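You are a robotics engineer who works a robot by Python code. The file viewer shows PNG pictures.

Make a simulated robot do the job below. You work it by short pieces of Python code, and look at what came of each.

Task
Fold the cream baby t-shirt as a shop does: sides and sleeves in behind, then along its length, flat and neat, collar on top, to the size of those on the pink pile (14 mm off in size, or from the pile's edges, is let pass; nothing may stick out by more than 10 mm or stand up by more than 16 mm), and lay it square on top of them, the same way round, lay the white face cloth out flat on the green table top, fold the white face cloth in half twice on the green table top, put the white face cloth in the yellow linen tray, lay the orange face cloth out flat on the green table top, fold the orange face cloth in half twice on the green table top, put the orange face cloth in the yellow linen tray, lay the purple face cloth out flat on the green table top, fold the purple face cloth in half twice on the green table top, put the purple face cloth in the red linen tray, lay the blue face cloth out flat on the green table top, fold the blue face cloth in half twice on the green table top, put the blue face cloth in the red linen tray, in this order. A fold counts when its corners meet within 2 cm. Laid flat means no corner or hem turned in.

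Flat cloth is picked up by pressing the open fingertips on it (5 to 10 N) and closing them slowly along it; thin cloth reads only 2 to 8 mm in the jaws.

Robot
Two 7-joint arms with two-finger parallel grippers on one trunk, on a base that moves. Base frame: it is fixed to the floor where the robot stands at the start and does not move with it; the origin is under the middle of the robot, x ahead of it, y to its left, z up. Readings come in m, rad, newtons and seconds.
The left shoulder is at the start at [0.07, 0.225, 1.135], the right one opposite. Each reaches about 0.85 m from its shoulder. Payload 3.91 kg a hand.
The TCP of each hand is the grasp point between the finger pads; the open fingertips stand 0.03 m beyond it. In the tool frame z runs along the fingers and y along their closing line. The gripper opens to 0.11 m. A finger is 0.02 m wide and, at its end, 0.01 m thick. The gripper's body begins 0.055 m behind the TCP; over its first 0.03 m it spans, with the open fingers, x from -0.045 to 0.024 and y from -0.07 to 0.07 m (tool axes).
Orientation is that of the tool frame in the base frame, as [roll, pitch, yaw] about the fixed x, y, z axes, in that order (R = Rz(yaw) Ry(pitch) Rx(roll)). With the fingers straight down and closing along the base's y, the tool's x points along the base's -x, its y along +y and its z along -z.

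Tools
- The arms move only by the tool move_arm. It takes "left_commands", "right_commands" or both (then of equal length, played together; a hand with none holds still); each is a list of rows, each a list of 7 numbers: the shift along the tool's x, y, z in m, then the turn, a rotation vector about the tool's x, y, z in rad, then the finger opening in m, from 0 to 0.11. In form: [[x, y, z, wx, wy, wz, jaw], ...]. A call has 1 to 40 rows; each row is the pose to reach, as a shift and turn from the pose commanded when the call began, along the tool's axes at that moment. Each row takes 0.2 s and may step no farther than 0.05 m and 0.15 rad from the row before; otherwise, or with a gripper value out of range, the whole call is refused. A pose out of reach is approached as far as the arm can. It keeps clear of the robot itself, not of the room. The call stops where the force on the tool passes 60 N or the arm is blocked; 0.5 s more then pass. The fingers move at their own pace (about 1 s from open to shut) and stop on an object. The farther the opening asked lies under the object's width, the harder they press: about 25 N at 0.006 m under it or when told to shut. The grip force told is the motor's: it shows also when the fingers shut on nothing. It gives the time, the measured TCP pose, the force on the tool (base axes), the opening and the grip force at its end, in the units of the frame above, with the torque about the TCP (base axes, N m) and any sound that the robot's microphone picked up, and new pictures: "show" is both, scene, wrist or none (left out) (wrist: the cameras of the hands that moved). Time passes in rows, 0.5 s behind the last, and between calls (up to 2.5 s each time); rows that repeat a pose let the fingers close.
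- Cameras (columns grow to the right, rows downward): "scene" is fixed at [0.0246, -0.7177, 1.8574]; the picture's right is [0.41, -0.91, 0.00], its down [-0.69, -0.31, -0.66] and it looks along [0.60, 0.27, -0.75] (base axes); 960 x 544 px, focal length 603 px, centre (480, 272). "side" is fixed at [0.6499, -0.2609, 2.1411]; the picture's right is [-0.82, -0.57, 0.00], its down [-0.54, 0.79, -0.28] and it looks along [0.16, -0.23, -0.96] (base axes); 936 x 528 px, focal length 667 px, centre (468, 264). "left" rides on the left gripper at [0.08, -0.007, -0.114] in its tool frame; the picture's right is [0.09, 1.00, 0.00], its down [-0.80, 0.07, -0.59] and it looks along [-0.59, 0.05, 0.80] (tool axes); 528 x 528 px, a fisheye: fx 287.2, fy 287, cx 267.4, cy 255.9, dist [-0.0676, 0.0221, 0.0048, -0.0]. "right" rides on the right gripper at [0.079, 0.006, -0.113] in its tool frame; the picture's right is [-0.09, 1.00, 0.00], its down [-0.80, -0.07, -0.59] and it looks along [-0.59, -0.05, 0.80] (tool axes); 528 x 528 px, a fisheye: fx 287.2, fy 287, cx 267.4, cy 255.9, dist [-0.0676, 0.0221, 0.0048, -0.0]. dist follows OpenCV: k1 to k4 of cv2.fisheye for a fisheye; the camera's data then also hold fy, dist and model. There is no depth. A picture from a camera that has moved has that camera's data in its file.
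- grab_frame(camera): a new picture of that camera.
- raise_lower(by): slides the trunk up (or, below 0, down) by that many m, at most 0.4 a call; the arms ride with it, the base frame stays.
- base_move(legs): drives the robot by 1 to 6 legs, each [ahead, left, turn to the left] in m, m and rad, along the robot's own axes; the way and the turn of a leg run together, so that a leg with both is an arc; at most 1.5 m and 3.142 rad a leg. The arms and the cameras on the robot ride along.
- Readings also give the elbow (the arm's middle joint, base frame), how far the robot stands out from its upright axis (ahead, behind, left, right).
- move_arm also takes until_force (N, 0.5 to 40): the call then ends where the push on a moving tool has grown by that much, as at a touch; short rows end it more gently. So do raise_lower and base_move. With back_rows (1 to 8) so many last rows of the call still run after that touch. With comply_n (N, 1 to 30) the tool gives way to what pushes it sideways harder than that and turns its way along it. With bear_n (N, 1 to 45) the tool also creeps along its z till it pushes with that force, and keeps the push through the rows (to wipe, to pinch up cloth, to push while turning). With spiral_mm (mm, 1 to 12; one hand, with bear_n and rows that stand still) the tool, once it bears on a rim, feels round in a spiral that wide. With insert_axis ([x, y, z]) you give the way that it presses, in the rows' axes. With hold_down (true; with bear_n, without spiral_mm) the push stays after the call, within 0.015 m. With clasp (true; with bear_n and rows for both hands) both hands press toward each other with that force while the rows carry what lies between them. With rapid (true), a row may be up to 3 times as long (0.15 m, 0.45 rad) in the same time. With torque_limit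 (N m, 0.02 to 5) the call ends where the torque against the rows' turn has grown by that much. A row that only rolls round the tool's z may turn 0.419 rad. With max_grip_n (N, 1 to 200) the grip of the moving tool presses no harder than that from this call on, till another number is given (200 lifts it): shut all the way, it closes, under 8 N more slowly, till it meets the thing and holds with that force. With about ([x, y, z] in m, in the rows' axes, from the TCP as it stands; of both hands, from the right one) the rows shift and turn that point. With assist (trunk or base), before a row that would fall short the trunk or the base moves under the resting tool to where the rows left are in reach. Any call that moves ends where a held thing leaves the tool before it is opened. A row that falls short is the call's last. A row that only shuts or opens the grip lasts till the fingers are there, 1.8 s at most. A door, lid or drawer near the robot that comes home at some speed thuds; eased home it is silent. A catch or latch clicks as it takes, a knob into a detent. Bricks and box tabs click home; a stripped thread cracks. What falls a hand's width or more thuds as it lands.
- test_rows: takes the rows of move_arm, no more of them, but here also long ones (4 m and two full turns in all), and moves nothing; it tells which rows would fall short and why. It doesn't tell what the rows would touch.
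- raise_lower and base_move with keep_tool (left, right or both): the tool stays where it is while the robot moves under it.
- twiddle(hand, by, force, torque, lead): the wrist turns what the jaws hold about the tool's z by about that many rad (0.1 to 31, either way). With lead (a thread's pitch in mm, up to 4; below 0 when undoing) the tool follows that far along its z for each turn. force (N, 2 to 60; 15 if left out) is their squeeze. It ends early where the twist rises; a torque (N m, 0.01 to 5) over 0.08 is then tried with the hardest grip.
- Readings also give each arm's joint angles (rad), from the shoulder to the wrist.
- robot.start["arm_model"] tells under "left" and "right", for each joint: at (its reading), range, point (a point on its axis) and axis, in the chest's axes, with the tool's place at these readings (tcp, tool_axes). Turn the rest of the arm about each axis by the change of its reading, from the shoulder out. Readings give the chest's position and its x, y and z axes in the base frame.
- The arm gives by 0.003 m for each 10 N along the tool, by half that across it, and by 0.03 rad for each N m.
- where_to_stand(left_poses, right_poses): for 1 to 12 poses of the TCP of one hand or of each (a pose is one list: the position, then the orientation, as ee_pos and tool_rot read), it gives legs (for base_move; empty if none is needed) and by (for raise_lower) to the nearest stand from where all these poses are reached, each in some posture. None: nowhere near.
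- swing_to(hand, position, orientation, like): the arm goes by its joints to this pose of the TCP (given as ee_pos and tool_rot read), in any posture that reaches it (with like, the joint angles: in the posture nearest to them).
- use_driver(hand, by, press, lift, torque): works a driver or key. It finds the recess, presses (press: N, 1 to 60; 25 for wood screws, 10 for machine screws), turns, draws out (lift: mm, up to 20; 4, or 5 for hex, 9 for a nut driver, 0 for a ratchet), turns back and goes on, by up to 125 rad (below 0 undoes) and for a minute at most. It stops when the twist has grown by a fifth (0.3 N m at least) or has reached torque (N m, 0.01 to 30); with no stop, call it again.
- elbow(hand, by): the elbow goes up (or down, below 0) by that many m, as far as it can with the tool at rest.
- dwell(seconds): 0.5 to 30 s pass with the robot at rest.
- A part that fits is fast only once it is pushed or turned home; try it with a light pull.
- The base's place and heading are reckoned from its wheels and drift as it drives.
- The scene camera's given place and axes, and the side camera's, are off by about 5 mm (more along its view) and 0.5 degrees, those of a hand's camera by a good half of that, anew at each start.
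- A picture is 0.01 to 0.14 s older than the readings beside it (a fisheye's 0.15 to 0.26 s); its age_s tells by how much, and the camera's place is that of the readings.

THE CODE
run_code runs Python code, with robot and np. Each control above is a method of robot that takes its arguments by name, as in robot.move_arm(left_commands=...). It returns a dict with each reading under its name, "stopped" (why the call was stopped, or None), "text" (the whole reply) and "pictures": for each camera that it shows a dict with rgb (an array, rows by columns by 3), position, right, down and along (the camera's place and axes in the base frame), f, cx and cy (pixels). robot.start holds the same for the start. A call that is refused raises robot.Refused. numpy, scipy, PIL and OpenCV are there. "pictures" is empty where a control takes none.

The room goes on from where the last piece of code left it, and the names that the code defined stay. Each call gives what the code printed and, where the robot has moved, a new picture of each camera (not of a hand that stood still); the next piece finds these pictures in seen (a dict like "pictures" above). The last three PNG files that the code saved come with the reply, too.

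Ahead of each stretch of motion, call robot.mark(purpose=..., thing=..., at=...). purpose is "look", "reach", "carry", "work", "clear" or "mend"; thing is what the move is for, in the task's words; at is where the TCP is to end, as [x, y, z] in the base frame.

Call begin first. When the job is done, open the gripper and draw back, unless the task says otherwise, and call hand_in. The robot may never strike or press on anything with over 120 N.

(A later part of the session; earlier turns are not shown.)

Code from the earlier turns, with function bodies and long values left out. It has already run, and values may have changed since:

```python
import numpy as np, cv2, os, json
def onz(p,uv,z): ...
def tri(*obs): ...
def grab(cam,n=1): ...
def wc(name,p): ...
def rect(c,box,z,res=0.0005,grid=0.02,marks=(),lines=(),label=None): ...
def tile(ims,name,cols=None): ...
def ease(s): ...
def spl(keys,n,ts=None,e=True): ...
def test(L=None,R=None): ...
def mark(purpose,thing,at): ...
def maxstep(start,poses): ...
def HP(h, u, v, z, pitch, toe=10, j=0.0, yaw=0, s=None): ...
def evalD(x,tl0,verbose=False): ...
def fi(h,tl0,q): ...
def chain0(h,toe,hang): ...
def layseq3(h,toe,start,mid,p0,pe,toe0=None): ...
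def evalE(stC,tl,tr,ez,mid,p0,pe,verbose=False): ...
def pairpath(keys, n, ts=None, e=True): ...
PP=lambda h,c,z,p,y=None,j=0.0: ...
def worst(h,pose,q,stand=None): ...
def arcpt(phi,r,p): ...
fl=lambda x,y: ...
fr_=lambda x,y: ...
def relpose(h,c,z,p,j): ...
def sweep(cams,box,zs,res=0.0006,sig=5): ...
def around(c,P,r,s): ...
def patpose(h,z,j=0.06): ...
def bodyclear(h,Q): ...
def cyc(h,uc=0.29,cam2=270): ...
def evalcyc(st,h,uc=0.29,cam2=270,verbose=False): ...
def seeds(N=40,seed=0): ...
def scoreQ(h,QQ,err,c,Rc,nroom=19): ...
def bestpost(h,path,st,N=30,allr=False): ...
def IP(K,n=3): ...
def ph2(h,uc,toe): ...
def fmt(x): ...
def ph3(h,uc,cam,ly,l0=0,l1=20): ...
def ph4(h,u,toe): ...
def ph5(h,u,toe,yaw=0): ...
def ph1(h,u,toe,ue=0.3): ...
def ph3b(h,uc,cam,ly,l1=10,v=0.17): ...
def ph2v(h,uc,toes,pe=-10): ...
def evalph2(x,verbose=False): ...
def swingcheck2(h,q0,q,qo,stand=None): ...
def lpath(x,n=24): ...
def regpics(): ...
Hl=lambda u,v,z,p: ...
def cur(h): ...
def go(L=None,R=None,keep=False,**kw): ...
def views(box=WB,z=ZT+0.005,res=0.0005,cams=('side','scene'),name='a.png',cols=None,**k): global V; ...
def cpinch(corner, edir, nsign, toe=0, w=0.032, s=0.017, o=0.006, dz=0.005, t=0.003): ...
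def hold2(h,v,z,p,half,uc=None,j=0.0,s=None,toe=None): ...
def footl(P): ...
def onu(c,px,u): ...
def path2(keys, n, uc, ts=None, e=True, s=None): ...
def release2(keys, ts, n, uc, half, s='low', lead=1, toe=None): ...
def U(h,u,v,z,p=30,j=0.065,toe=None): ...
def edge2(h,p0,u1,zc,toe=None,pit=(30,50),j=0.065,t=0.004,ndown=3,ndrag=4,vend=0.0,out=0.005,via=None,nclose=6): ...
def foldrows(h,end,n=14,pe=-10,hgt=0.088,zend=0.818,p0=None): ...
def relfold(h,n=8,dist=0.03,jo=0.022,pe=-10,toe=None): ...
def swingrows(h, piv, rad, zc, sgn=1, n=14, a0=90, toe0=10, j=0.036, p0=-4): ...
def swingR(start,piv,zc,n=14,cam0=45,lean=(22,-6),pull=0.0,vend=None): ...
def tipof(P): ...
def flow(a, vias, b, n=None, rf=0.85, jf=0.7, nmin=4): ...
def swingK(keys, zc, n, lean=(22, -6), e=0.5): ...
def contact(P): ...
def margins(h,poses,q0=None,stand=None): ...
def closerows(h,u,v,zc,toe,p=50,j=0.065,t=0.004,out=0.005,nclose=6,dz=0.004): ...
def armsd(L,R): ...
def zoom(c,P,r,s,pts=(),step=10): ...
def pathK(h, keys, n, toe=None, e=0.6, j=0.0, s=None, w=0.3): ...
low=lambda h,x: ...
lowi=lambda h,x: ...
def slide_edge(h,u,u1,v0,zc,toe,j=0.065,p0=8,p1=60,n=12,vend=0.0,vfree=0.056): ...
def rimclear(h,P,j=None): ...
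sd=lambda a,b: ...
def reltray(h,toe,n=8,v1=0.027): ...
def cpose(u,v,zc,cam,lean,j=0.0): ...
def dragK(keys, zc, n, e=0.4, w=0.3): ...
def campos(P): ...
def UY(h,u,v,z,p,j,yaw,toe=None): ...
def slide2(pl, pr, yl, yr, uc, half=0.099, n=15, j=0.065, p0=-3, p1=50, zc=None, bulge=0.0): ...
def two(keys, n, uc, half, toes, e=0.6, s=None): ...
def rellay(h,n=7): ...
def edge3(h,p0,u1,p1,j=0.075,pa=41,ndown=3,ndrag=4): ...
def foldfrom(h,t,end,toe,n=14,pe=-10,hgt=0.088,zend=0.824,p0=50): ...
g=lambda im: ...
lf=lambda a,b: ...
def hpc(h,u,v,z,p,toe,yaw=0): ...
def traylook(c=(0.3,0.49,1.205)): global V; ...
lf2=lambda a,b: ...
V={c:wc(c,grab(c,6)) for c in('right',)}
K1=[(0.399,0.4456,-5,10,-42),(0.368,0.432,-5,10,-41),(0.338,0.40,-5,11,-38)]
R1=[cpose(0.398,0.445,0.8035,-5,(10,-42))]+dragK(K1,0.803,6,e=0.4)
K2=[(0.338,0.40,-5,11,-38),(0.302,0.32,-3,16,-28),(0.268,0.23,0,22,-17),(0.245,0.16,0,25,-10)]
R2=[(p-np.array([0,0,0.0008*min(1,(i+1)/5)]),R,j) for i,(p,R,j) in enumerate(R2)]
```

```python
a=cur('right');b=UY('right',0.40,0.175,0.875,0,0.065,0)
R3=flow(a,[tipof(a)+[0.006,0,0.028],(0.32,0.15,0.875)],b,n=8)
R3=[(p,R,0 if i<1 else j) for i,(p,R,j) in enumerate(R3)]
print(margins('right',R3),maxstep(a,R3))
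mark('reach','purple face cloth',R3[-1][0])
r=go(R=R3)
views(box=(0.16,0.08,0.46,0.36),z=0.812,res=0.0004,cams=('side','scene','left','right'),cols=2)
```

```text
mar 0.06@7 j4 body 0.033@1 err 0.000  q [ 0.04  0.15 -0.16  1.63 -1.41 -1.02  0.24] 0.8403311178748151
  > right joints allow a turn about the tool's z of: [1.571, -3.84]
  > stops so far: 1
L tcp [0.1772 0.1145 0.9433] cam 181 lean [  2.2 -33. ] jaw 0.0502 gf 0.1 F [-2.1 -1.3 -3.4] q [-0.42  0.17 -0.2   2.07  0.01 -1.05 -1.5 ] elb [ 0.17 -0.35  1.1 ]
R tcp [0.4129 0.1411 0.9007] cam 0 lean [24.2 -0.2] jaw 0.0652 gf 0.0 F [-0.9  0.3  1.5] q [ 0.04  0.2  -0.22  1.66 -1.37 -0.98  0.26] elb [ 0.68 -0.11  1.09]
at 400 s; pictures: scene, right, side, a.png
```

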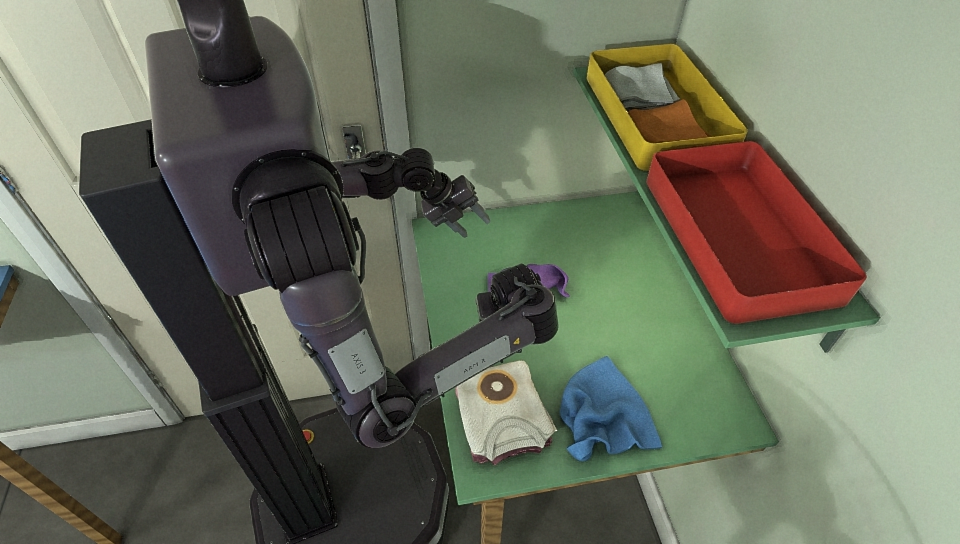

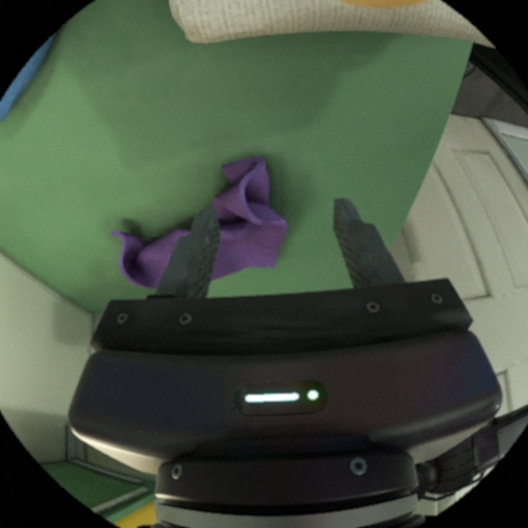

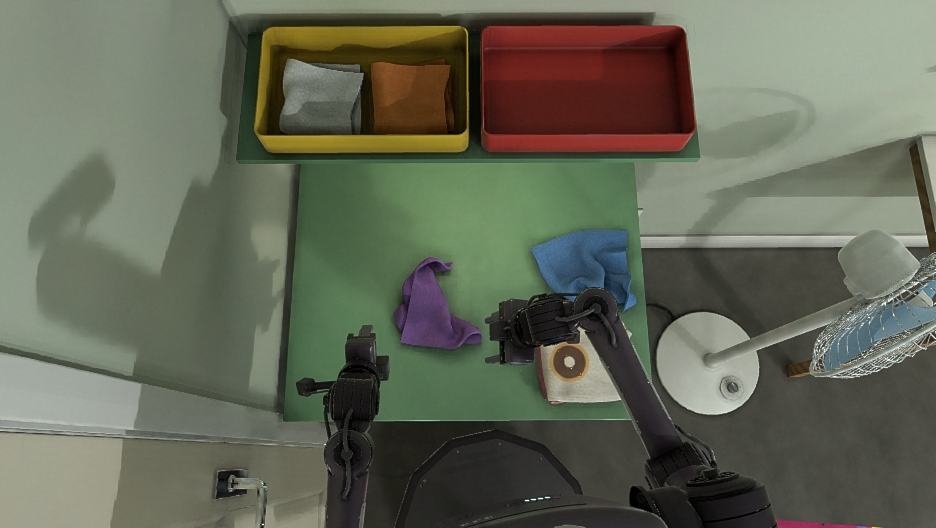

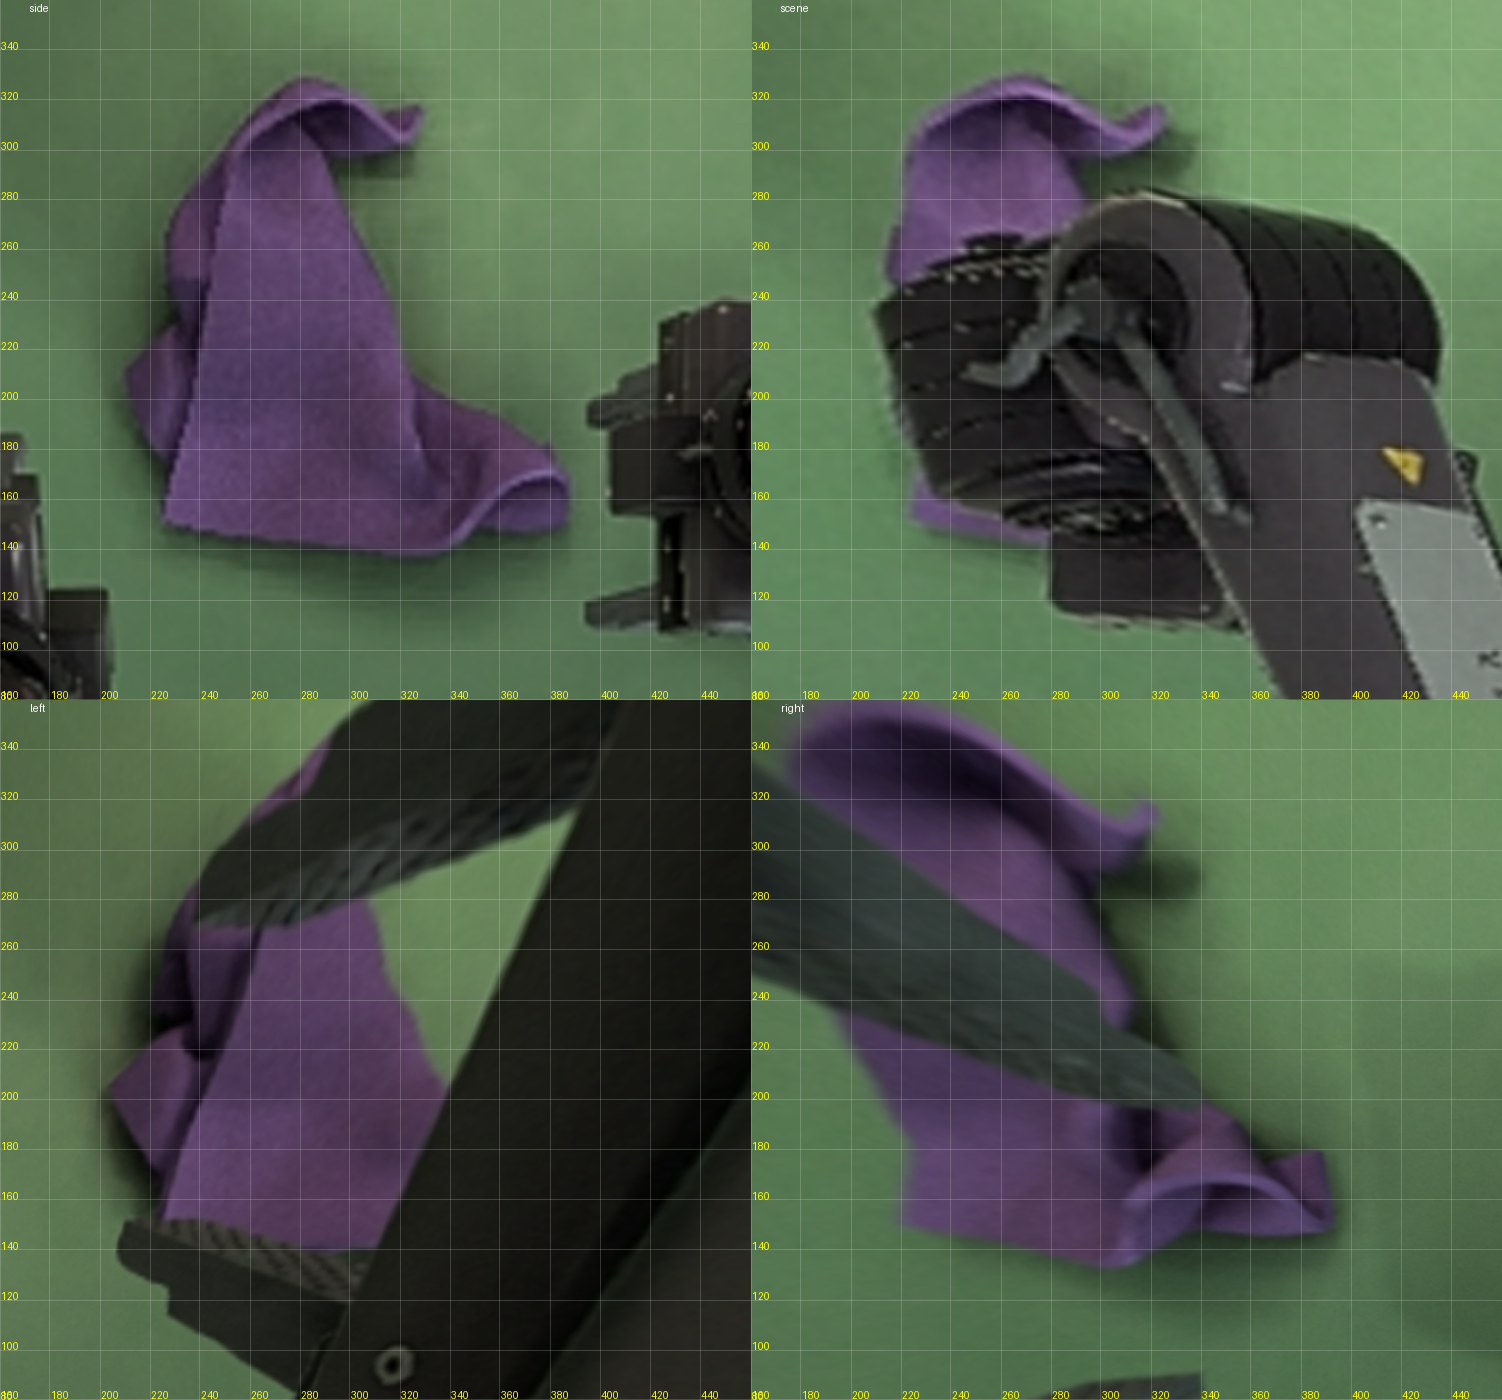

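```python
pr=grab('right',6);ps=grab('side',8);pl=grab('left',6)
V['right']=wc('right',pr);V['side']=wc('side',ps);V['left']=wc('left',pl)
tile([g(zoom(V['right'],(0.36,0.165,0.815),55,8)),g(zoom(V['side'],(0.30,0.22,0.815),55,8))],'a.png')
```

```text
at 400 s; pictures: a.png
```

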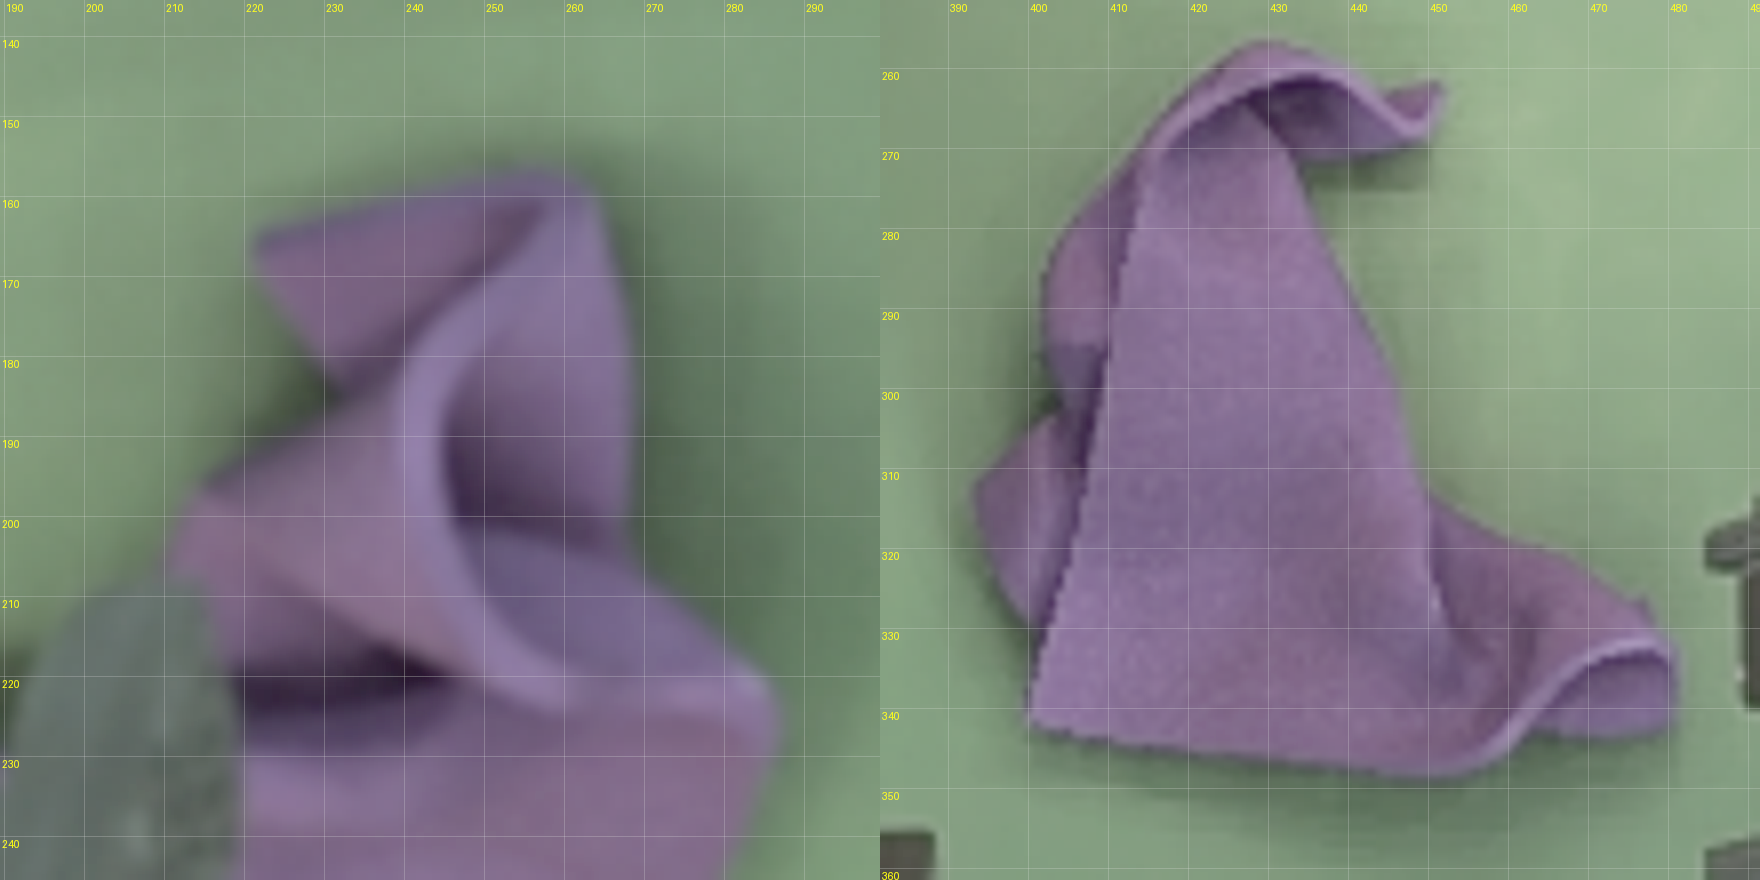

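```python
c=V['right'];s=V['side']
for n,a,b in [('Cp',(221,165),(476.5,326)),('F',(263,159),(480.5,341)),('H',(242,190),(475,331.8)),('H2',(248,215),(467,335.5)),('K',(285,224),(455,347.5)),('sil',(213,197),(466,321))]:
    P,e=tri((c,a),(s,b));print(n,np.round(P,4),np.round(e,4),'on table',np.round(onz(c,a,0.803),4))
for a in [(233,184),(245,175),(256,162),(267,200),(250,157)]:print(a,np.round(onz(c,a,0.803),4))
tile([g(zoom(V['left'],(0.245,0.19,0.81),70,6))],'a.png')
```

```text
Cp [0.3785 0.1837 0.8007] [0.0014 0.0014] on table [0.3807 0.1817 0.803 ]
F [0.3866 0.1506 0.8083] [0.0026 0.0026] on table [0.3826 0.1483 0.803 ]
H [0.375  0.1666 0.8278] [0.0017 0.0017] on table [0.349  0.1695 0.803 ]
H2 [0.3591 0.1608 0.8387] [0.0017 0.0017] on table [0.3132 0.1691 0.803 ]
K [0.3356 0.1357 0.833 ] [0.0007 0.0007] on table [0.2941 0.1343 0.803 ]
sil [0.3573 0.1924 0.8154] [0.0002 0.0002] on table [0.3437 0.1965 0.803 ]
(233, 184) [0.3575 0.176  0.803 ]
(245, 175) [0.3668 0.1645 0.803 ]
(256, 162) [0.3801 0.154  0.803 ]
(267, 200) [0.333  0.1493 0.803 ]
(250, 157) [0.3859 0.158  0.803 ]
at 400 s; pictures: a.png
```

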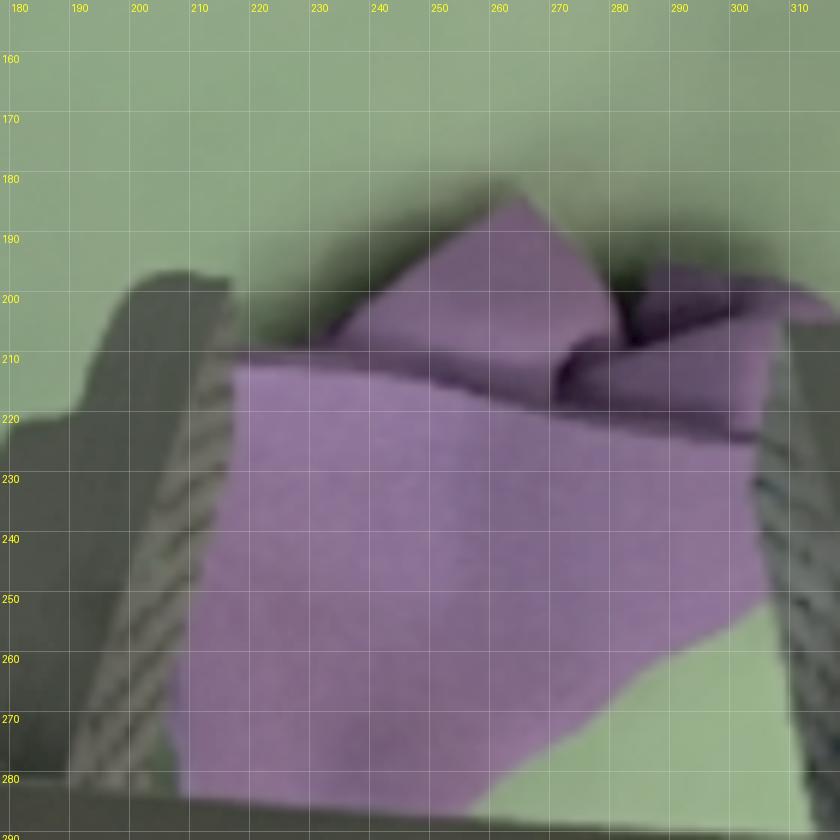

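```python
def OE(h,u,v,z,pitch,toe,j,yaw):
    # outer tip edge of the lower finger at u,v,z
    p,R,_=HP(h,0,0,0,pitch,toe,j,yaw)
    c=[R@np.array([0,s*(j/2+0.0085),0.03]) for s in(1,-1)];c=min(c,key=lambda x:x[2])
    return (np.array([u,v,z])-c,R,j)
a=cur('right')
for pitch,yaw in((-50,-80),(-50,-90),(-45,-70),(50,100),(50,90),(45,110)):
    b=OE('right',0.40,0.179,0.815,pitch,0,0.08,yaw)
    Rr=flow(a,[],b)
    print(pitch,yaw,len(Rr),margins('right',Rr),'cam',np.round(campos(b),3))
    print('   ',test(R=Rr)[:200])
```

```text
-50 -80 15 mar 0.04@7 j4 body 0.038@14 err 0.000 pile -0.005 q [ 0.19  0.09  0.05  1.12 -1.42 -0.61  1.26] cam [0.492 0.114 0.945]
    every row is in reach
-50 -90 17 mar 0.06@5 j4 body 0.016@16 err 0.000 pile -0.008 q [ 0.08 -0.09  0.28  1.24 -1.36 -0.79  1.19] cam [0.479 0.099 0.945]
    every row is in reach
-45 -70 14 mar 0.03@8 j4 body 0.043@13 err 0.000 pile 0.010 q [ 0.32  0.18 -0.2   1.05 -1.43 -0.53  1.3 ] cam [0.491 0.127 0.951]
    every row is in reach
50 100 18 mar 0.13@0 j4 body 0.043@1 err 0.000 pile -0.008 q [ 0.26  0.36 -0.41  1.2  -1.21 -0.21 -1.66] cam [0.464 0.272 0.945]
    every row is in reach
50 90 16 mar 0.13@0 j4 body 0.042@1 err 0.000 pile -0.008 q [ 0.15  0.39 -0.4   1.34 -1.05 -0.22 -1.55] cam [0.479 0.259 0.945]
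    every row is in reach
45 110 19 mar 0.12@0 j4 body 0.043@0 err 0.000 pile 0.003 q [ 0.39  0.33 -0.49  1.1  -1.31 -0.28 -1.72] cam [0.436 0.277 0.951]
    every row is in reach
at 400 s; pictures: scene, side
```

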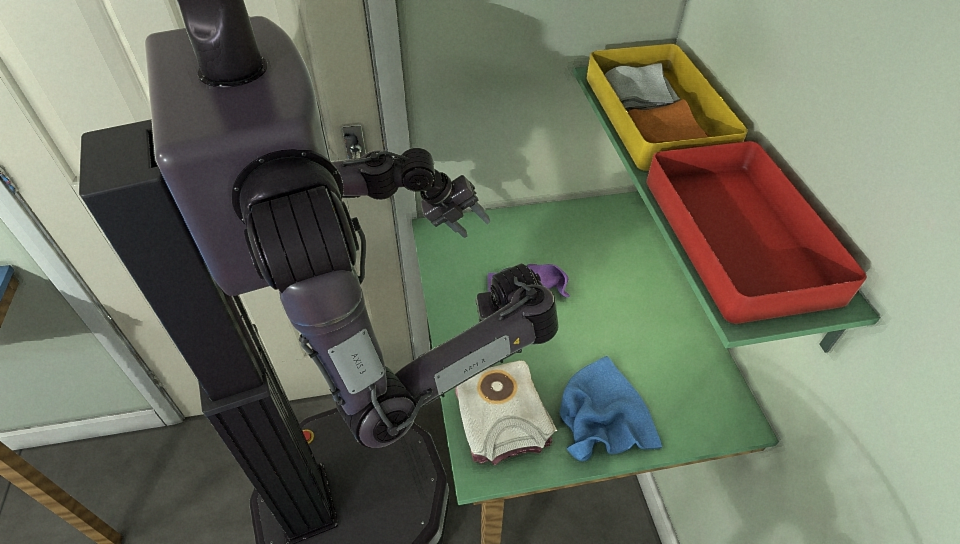

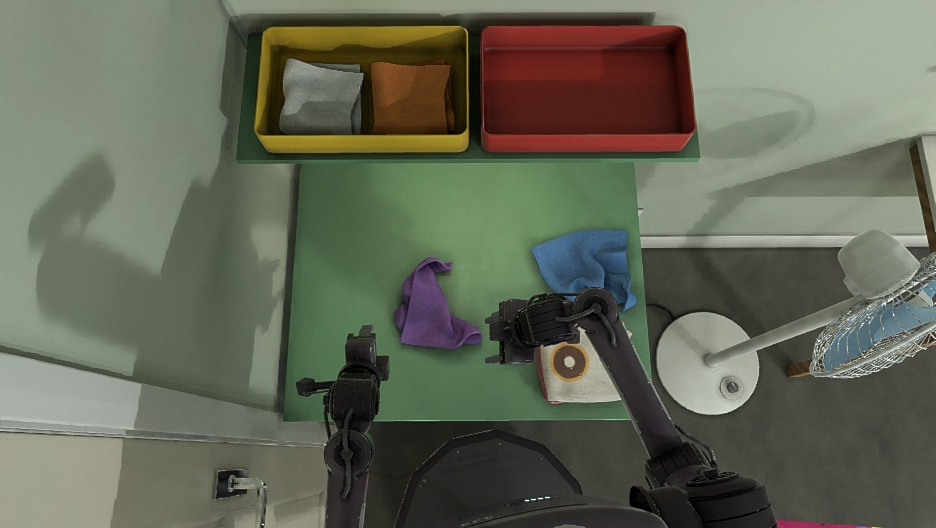

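```python
aL=cur('left');aR=cur('right')
bL=OE('left',0.2425,0.158,0.818,42,-1,0.075,-7)
LA=flow(aL,[],bL,n=7)
bR=OE('right',0.385,0.125,0.85,47,0,0.08,102)
RA=flow(aR,[],bR,n=18,rf=1.0)
print(margins('left',LA),maxstep(aL,LA));print(margins('right',RA),maxstep(aR,RA))
LB=[OE('left',0.2425,0.158,z,42,-1,0.075,-7) for z in(0.808,0.8015,0.801)]
for i in range(1,9):
    s=ease(i/8);LB.append(OE('left',0.2425-0.0555*s,0.158-0.07*s,0.801,42,-1,0.075,-7))
print(margins('left',LA+LB));print(armsd(LA+LB,RA))
print([np.round(low('right',x),3) for x in RA[::3]])
```

```text
mar 0.47@0 j3 body 0.043@6 err 0.000  q [-0.25  0.11 -0.36  1.69  0.05 -0.69 -1.56] 0.4964164701094156
mar 0.12@0 j4 body 0.043@1 err 0.000 pile 0.036 q [ 0.12  0.38 -0.41  1.52 -1.24 -0.35 -1.49] 0.844509654810115
mar 0.47@0 j3 body 0.042@9 err 0.000  q [-0.46  0.24 -0.21  1.8  -0.1  -0.57 -1.47]
[0.178 0.169 0.154 0.136 0.121 0.107 0.096 0.091 0.086 0.083 0.082 0.086 0.092 0.1   0.109 0.118 0.124 0.126]
[array([0.402, 0.099, 0.872]), array([0.405, 0.097, 0.867]), array([0.406, 0.097, 0.862]), array([0.403, 0.102, 0.856]), array([0.397, 0.11 , 0.851]), array([0.389, 0.12 , 0.85 ])]
at 400 s; pictures: none, as the robot has not moved
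```

```python
mark('reach','purple face cloth',LA[-1][0])
r=go(L=LA,R=RA[:7],keep=True)
V={c:wc(c,grab(c,4)) for c in('side','scene','left','right')}
pt=[(0.2325,0.159,0.803),(0.2525,0.157,0.803)]
tile([g(zoom(V['left'],(0.245,0.17,0.81),90,5,pts=pt,step=20)),rect(V['left'],(0.18,0.10,0.36,0.28),0.804,0.0002,marks=pt)],'a.png')
```

```text
> left joints allow a turn about the tool's z of: [3.491, -0.524]
  > right joints allow a turn about the tool's z of: [2.269, -2.967]
  > stops so far: 1
L tcp [0.2459 0.1725 0.8713] cam 174 lean [ -3.4 -41.8] jaw 0.0750 gf 0.0 F [-1.9 -0.5 -3.4] q [-0.26  0.11 -0.36  1.7   0.06 -0.69 -1.57] elb [ 0.18 -0.31  1.09]
R tcp [0.4016 0.1323 0.9025] cam 41 lean [33.8 -1.8] jaw 0.0732 gf 0.1 F [-0.3 -1.4  0.2] q [-0.01  0.36 -0.34  1.72 -1.14 -0.7  -0.41] elb [ 0.73 -0.11  1.1 ]
at 402 s; pictures: scene, right, left, side, a.png
```

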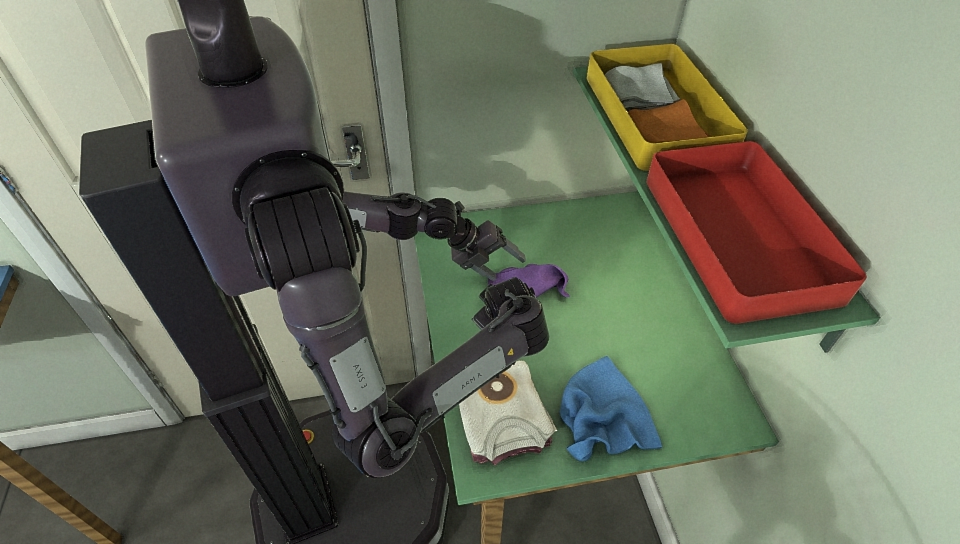

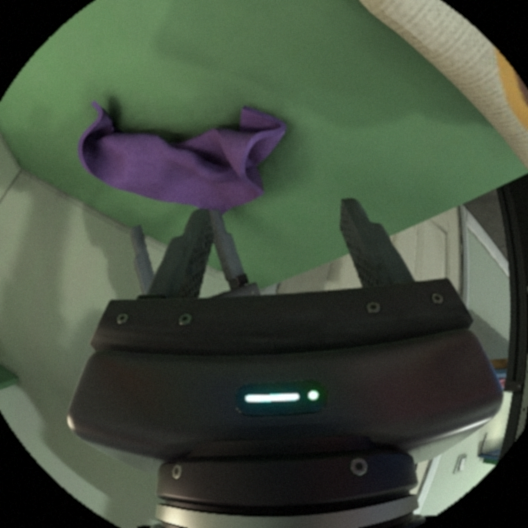

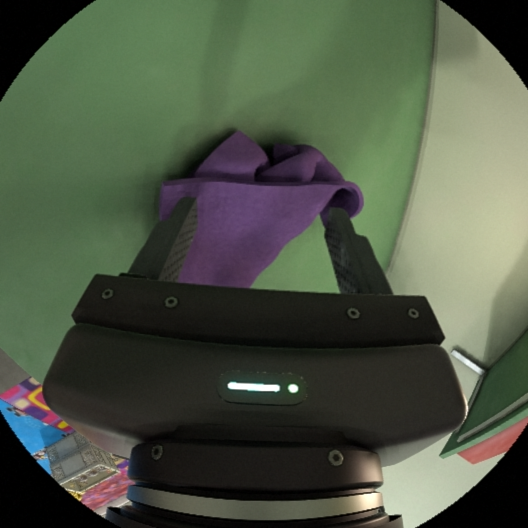

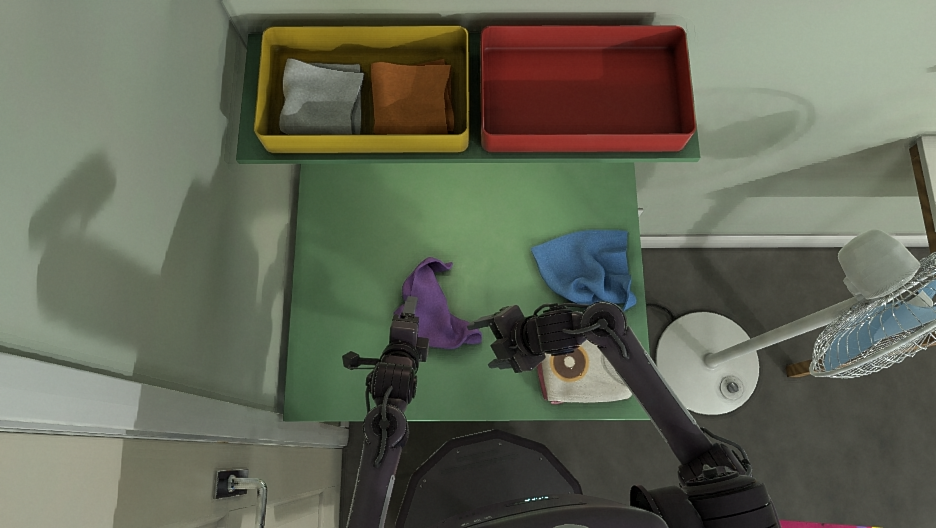

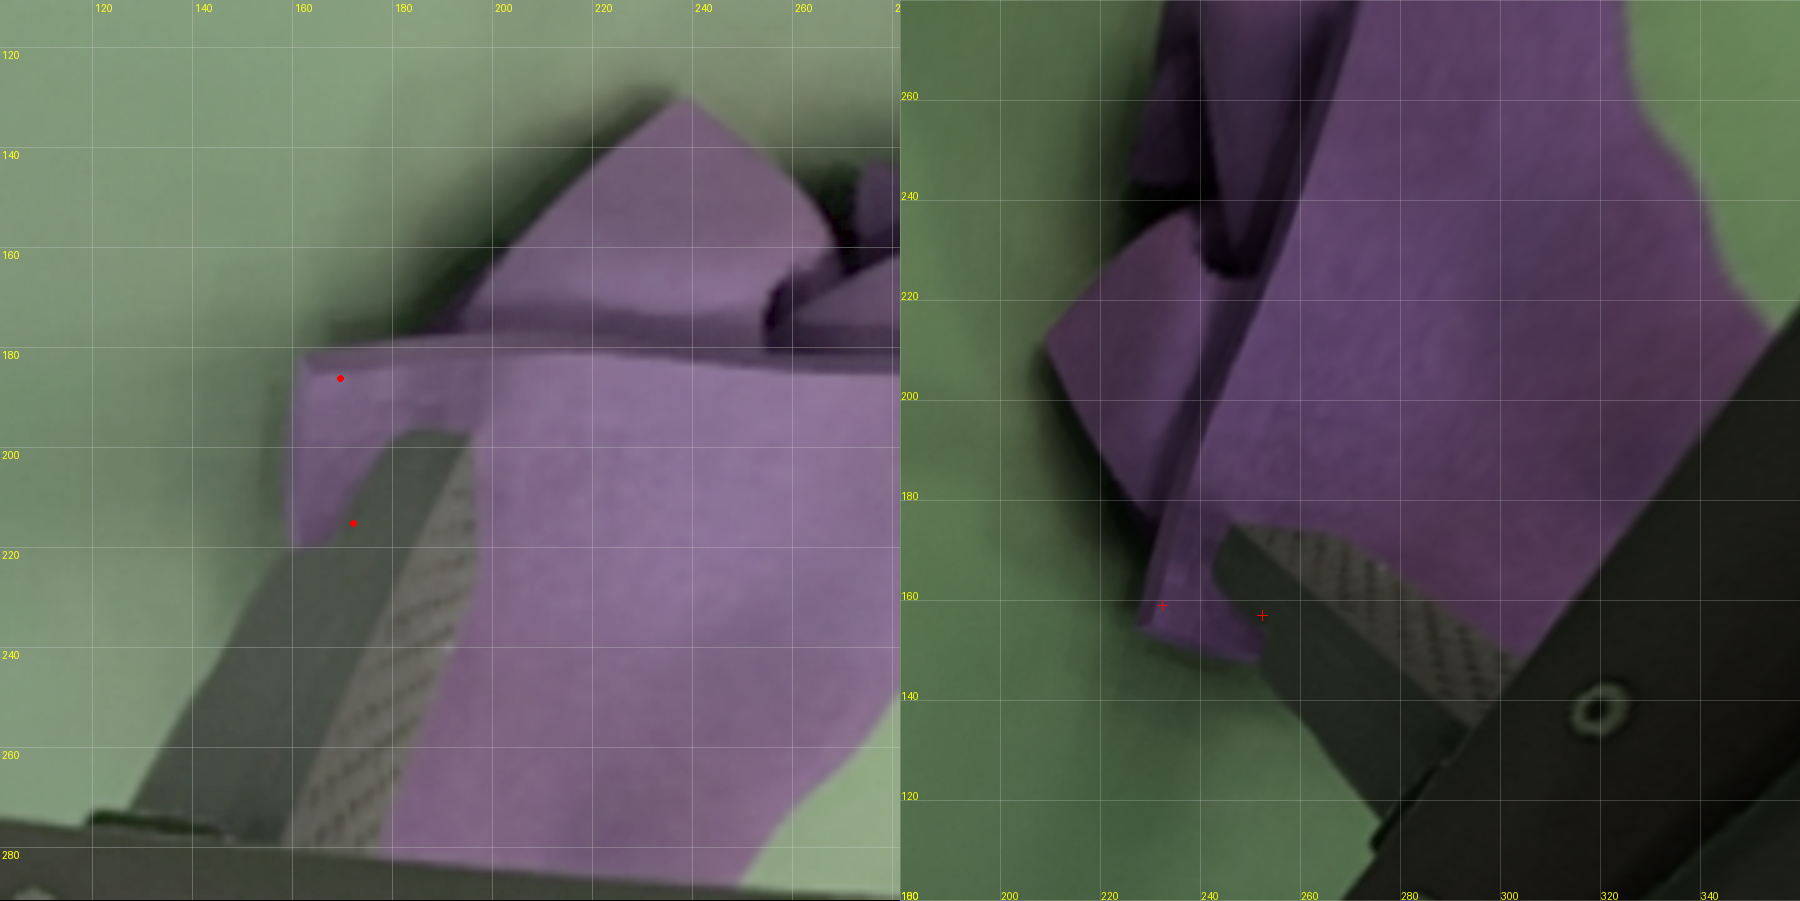

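```python
LB=[OE('left',0.242,0.159,z,42,-1,0.075,-8) for z in(0.808,0.8015,0.8005)]
for i in range(1,9):
    s=ease(i/8);LB.append(OE('left',0.242-0.055*s,0.159-0.07*s,0.8005,42,-1,0.075,-8))
mark('work','purple face cloth',LB[-1][0])
r=go(L=LB,R=RA[7:],keep=True)
views(box=(0.12,0.02,0.42,0.30),z=0.806,res=0.0004,cams=('side','scene','left','right'),cols=2)
```

```text
> left joints allow a turn about the tool's z of: [2.967, -1.047]
  > right joints allow a turn about the tool's z of: [4.538, -1.92]
  > stops so far: 1
L tcp [0.1914 0.1055 0.8586] cam 173 lean [ -4.4 -42.2] jaw 0.0735 gf 0.1 F [0.4 0.9 4.3] q [-0.46  0.24 -0.2   1.82 -0.13 -0.56 -1.46] elb [ 0.15 -0.37  1.11]
R tcp [0.3753 0.123  0.9063] cam 102 lean [45.7  8.7] jaw 0.0802 gf 0.0 F [ 0.3 -1.7 -0.9] q [ 0.17  0.47 -0.53  1.56 -1.15 -0.27 -1.42] elb [ 0.74 -0.06  1.12]
at 404 s; pictures: scene, right, left, side, a.png
```

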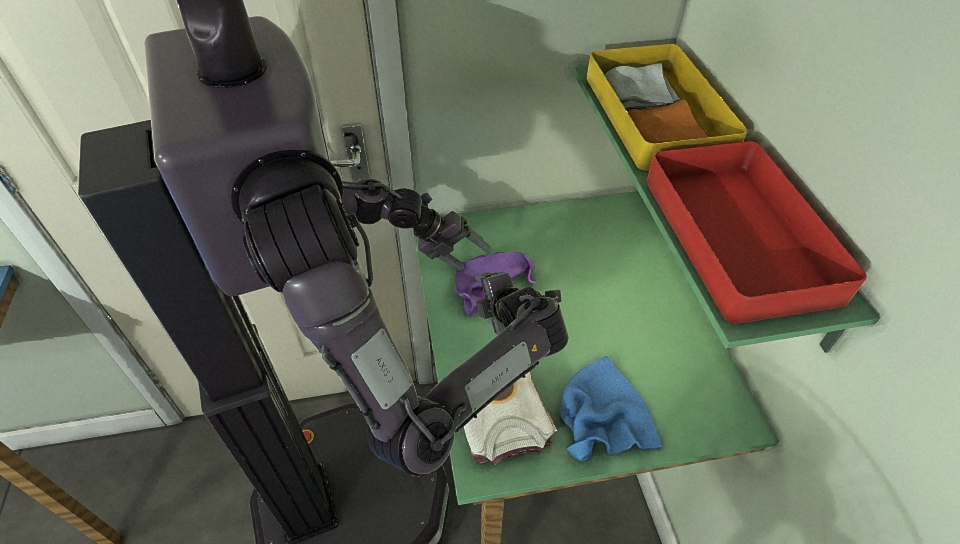

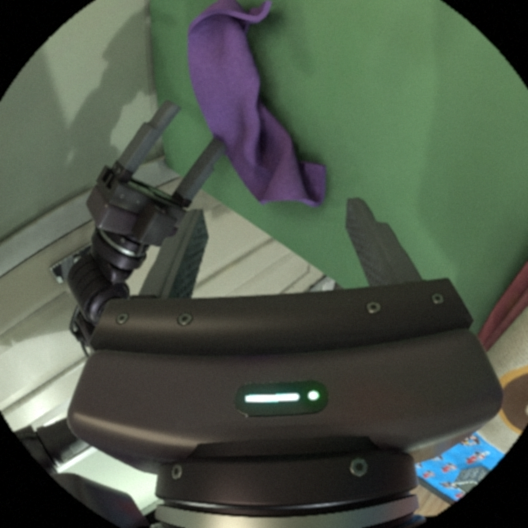

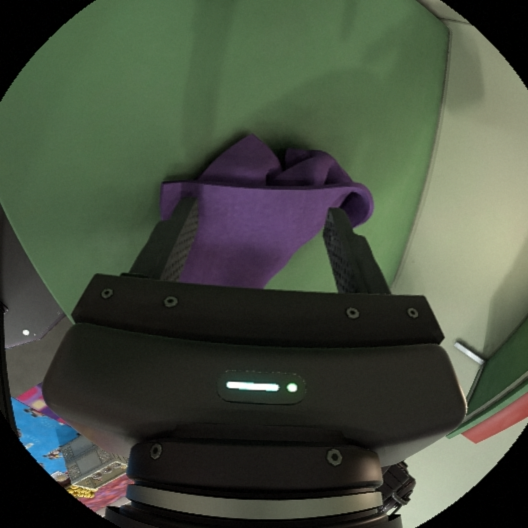

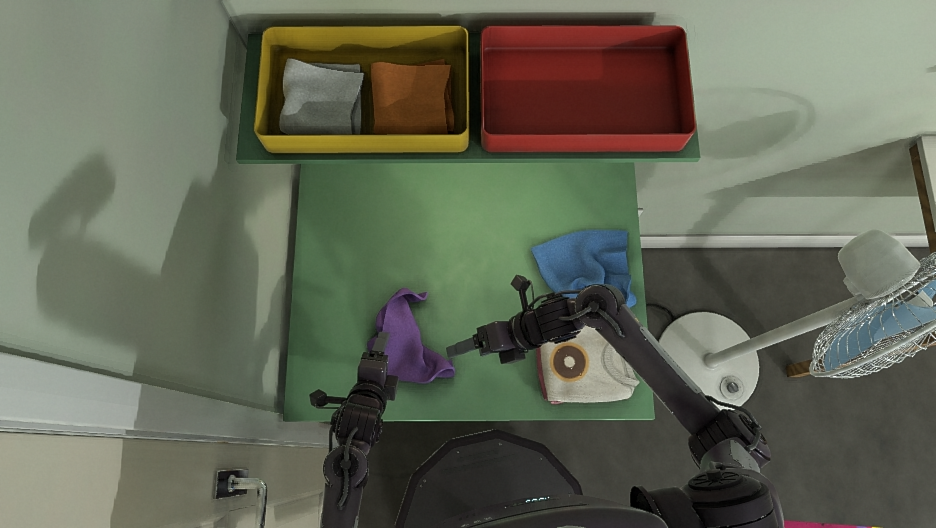

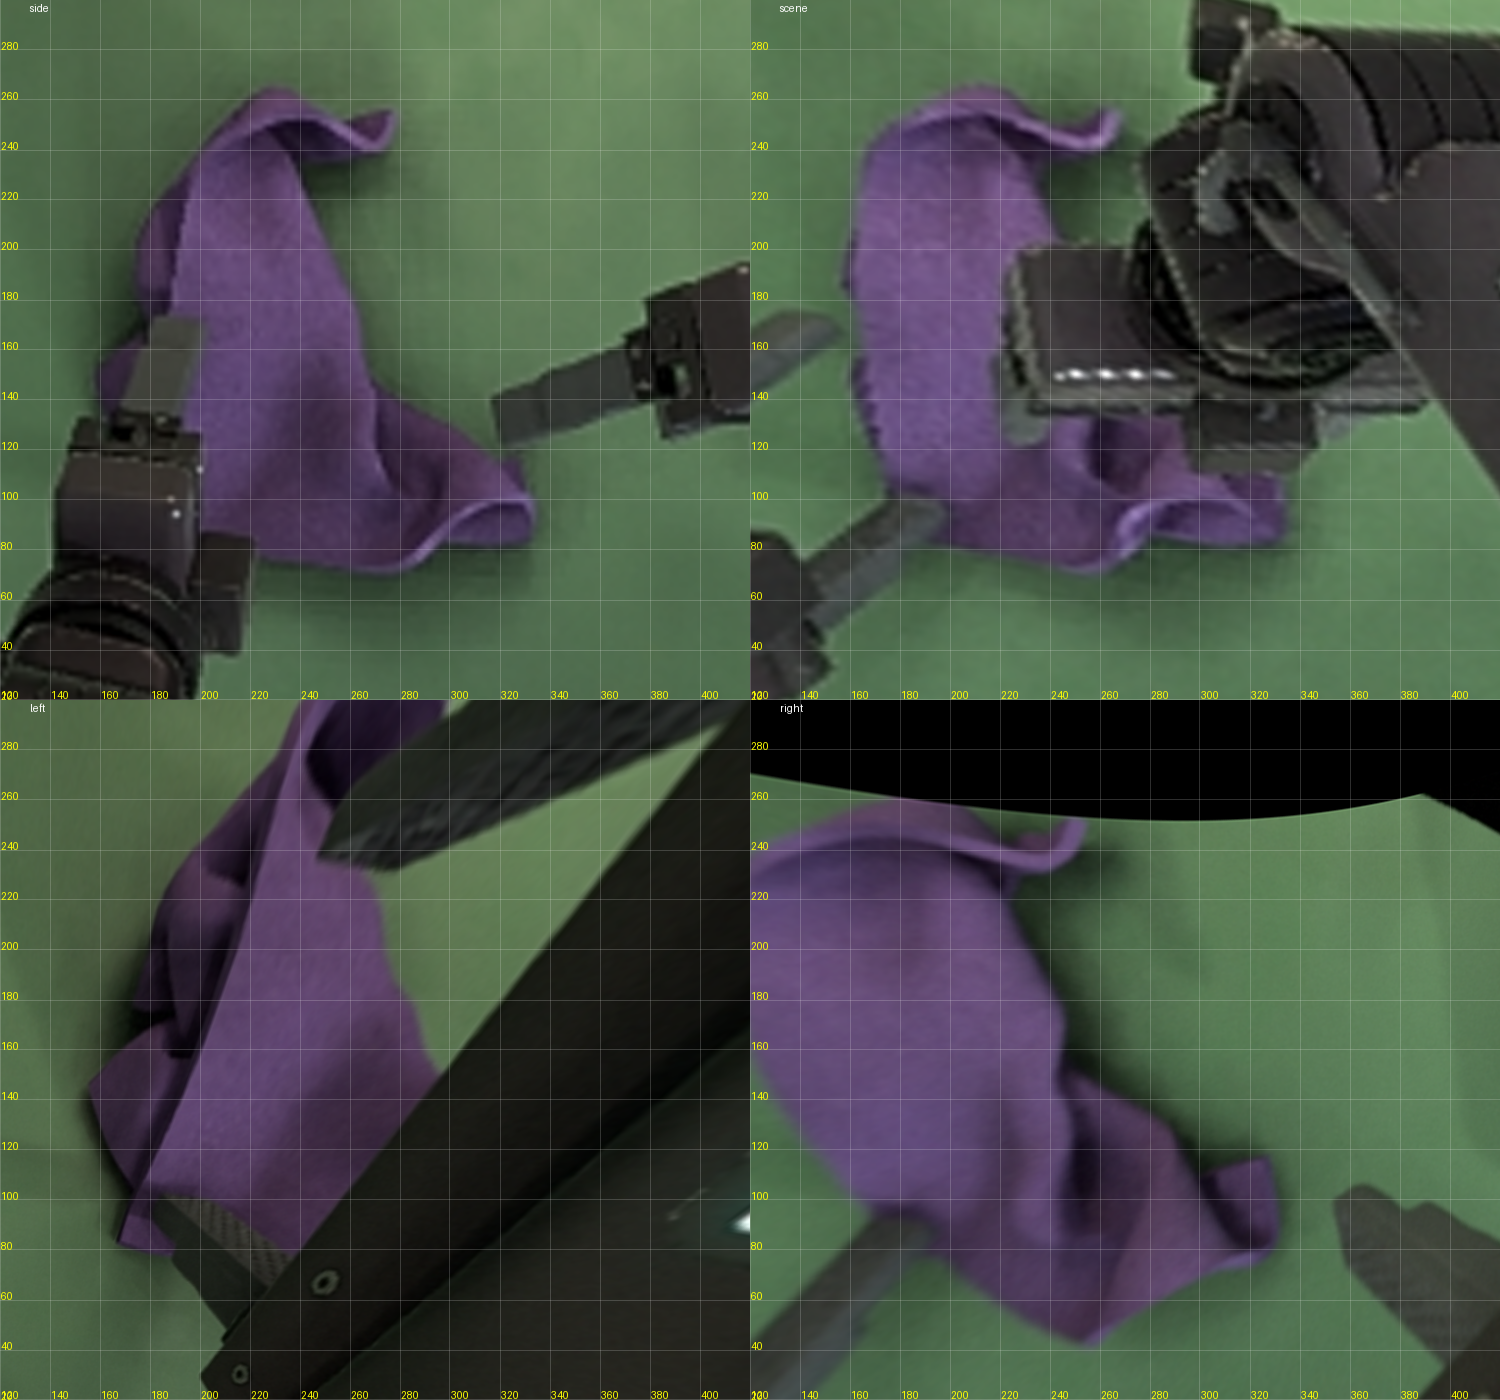

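```python
aR=cur('right');b=OE('right',0.334,0.111,0.8115,49,0,0.08,104)
RB=spl([aR,OE('right',0.36,0.118,0.824,48,0,0.08,103),b],5)
print(margins('right',RB),armsd([cur('left')]*5,RB))
mark('reach','purple face cloth',RB[-1][0])
r=go(R=RB,keep=True)
V={c:wc(c,grab(c,4)) for c in('side','scene','left','right')}
pt=[(0.3226,0.097,0.803),(0.3174,0.117,0.803)]
tile([g(zoom(V['right'],(0.32,0.107,0.805),60,7.5,pts=pt,step=10)),rect(V['right'],(0.26,0.05,0.38,0.17),0.803,0.000135,marks=pt)],'a.png')
```

```text
mar 0.33@0 j4 body 0.050@4 err 0.000 pile 0.029 q [ 0.22  0.33 -0.63  1.35 -1.06 -0.26 -1.57] [0.123 0.116 0.108 0.096 0.088]
  > right joints allow a turn about the tool's z of: [3.491, -2.618]
  > stops so far: 1
L tcp [0.1913 0.1053 0.8586] cam 173 lean [ -4.4 -42. ] jaw 0.0735 gf 0.2 F [-0.3  1.   4.1] q [-0.46  0.24 -0.2   1.82 -0.13 -0.56 -1.46] elb [ 0.15 -0.37  1.11]
R tcp [0.3262 0.1082 0.8682] cam 104 lean [46.9 10.4] jaw 0.0802 gf 0.0 F [-1.  -0.3  0.6] q [ 0.21  0.35 -0.63  1.37 -1.05 -0.26 -1.55] elb [ 0.71 -0.05  1.1 ]
at 406 s; pictures: scene, right, side, a.png
```

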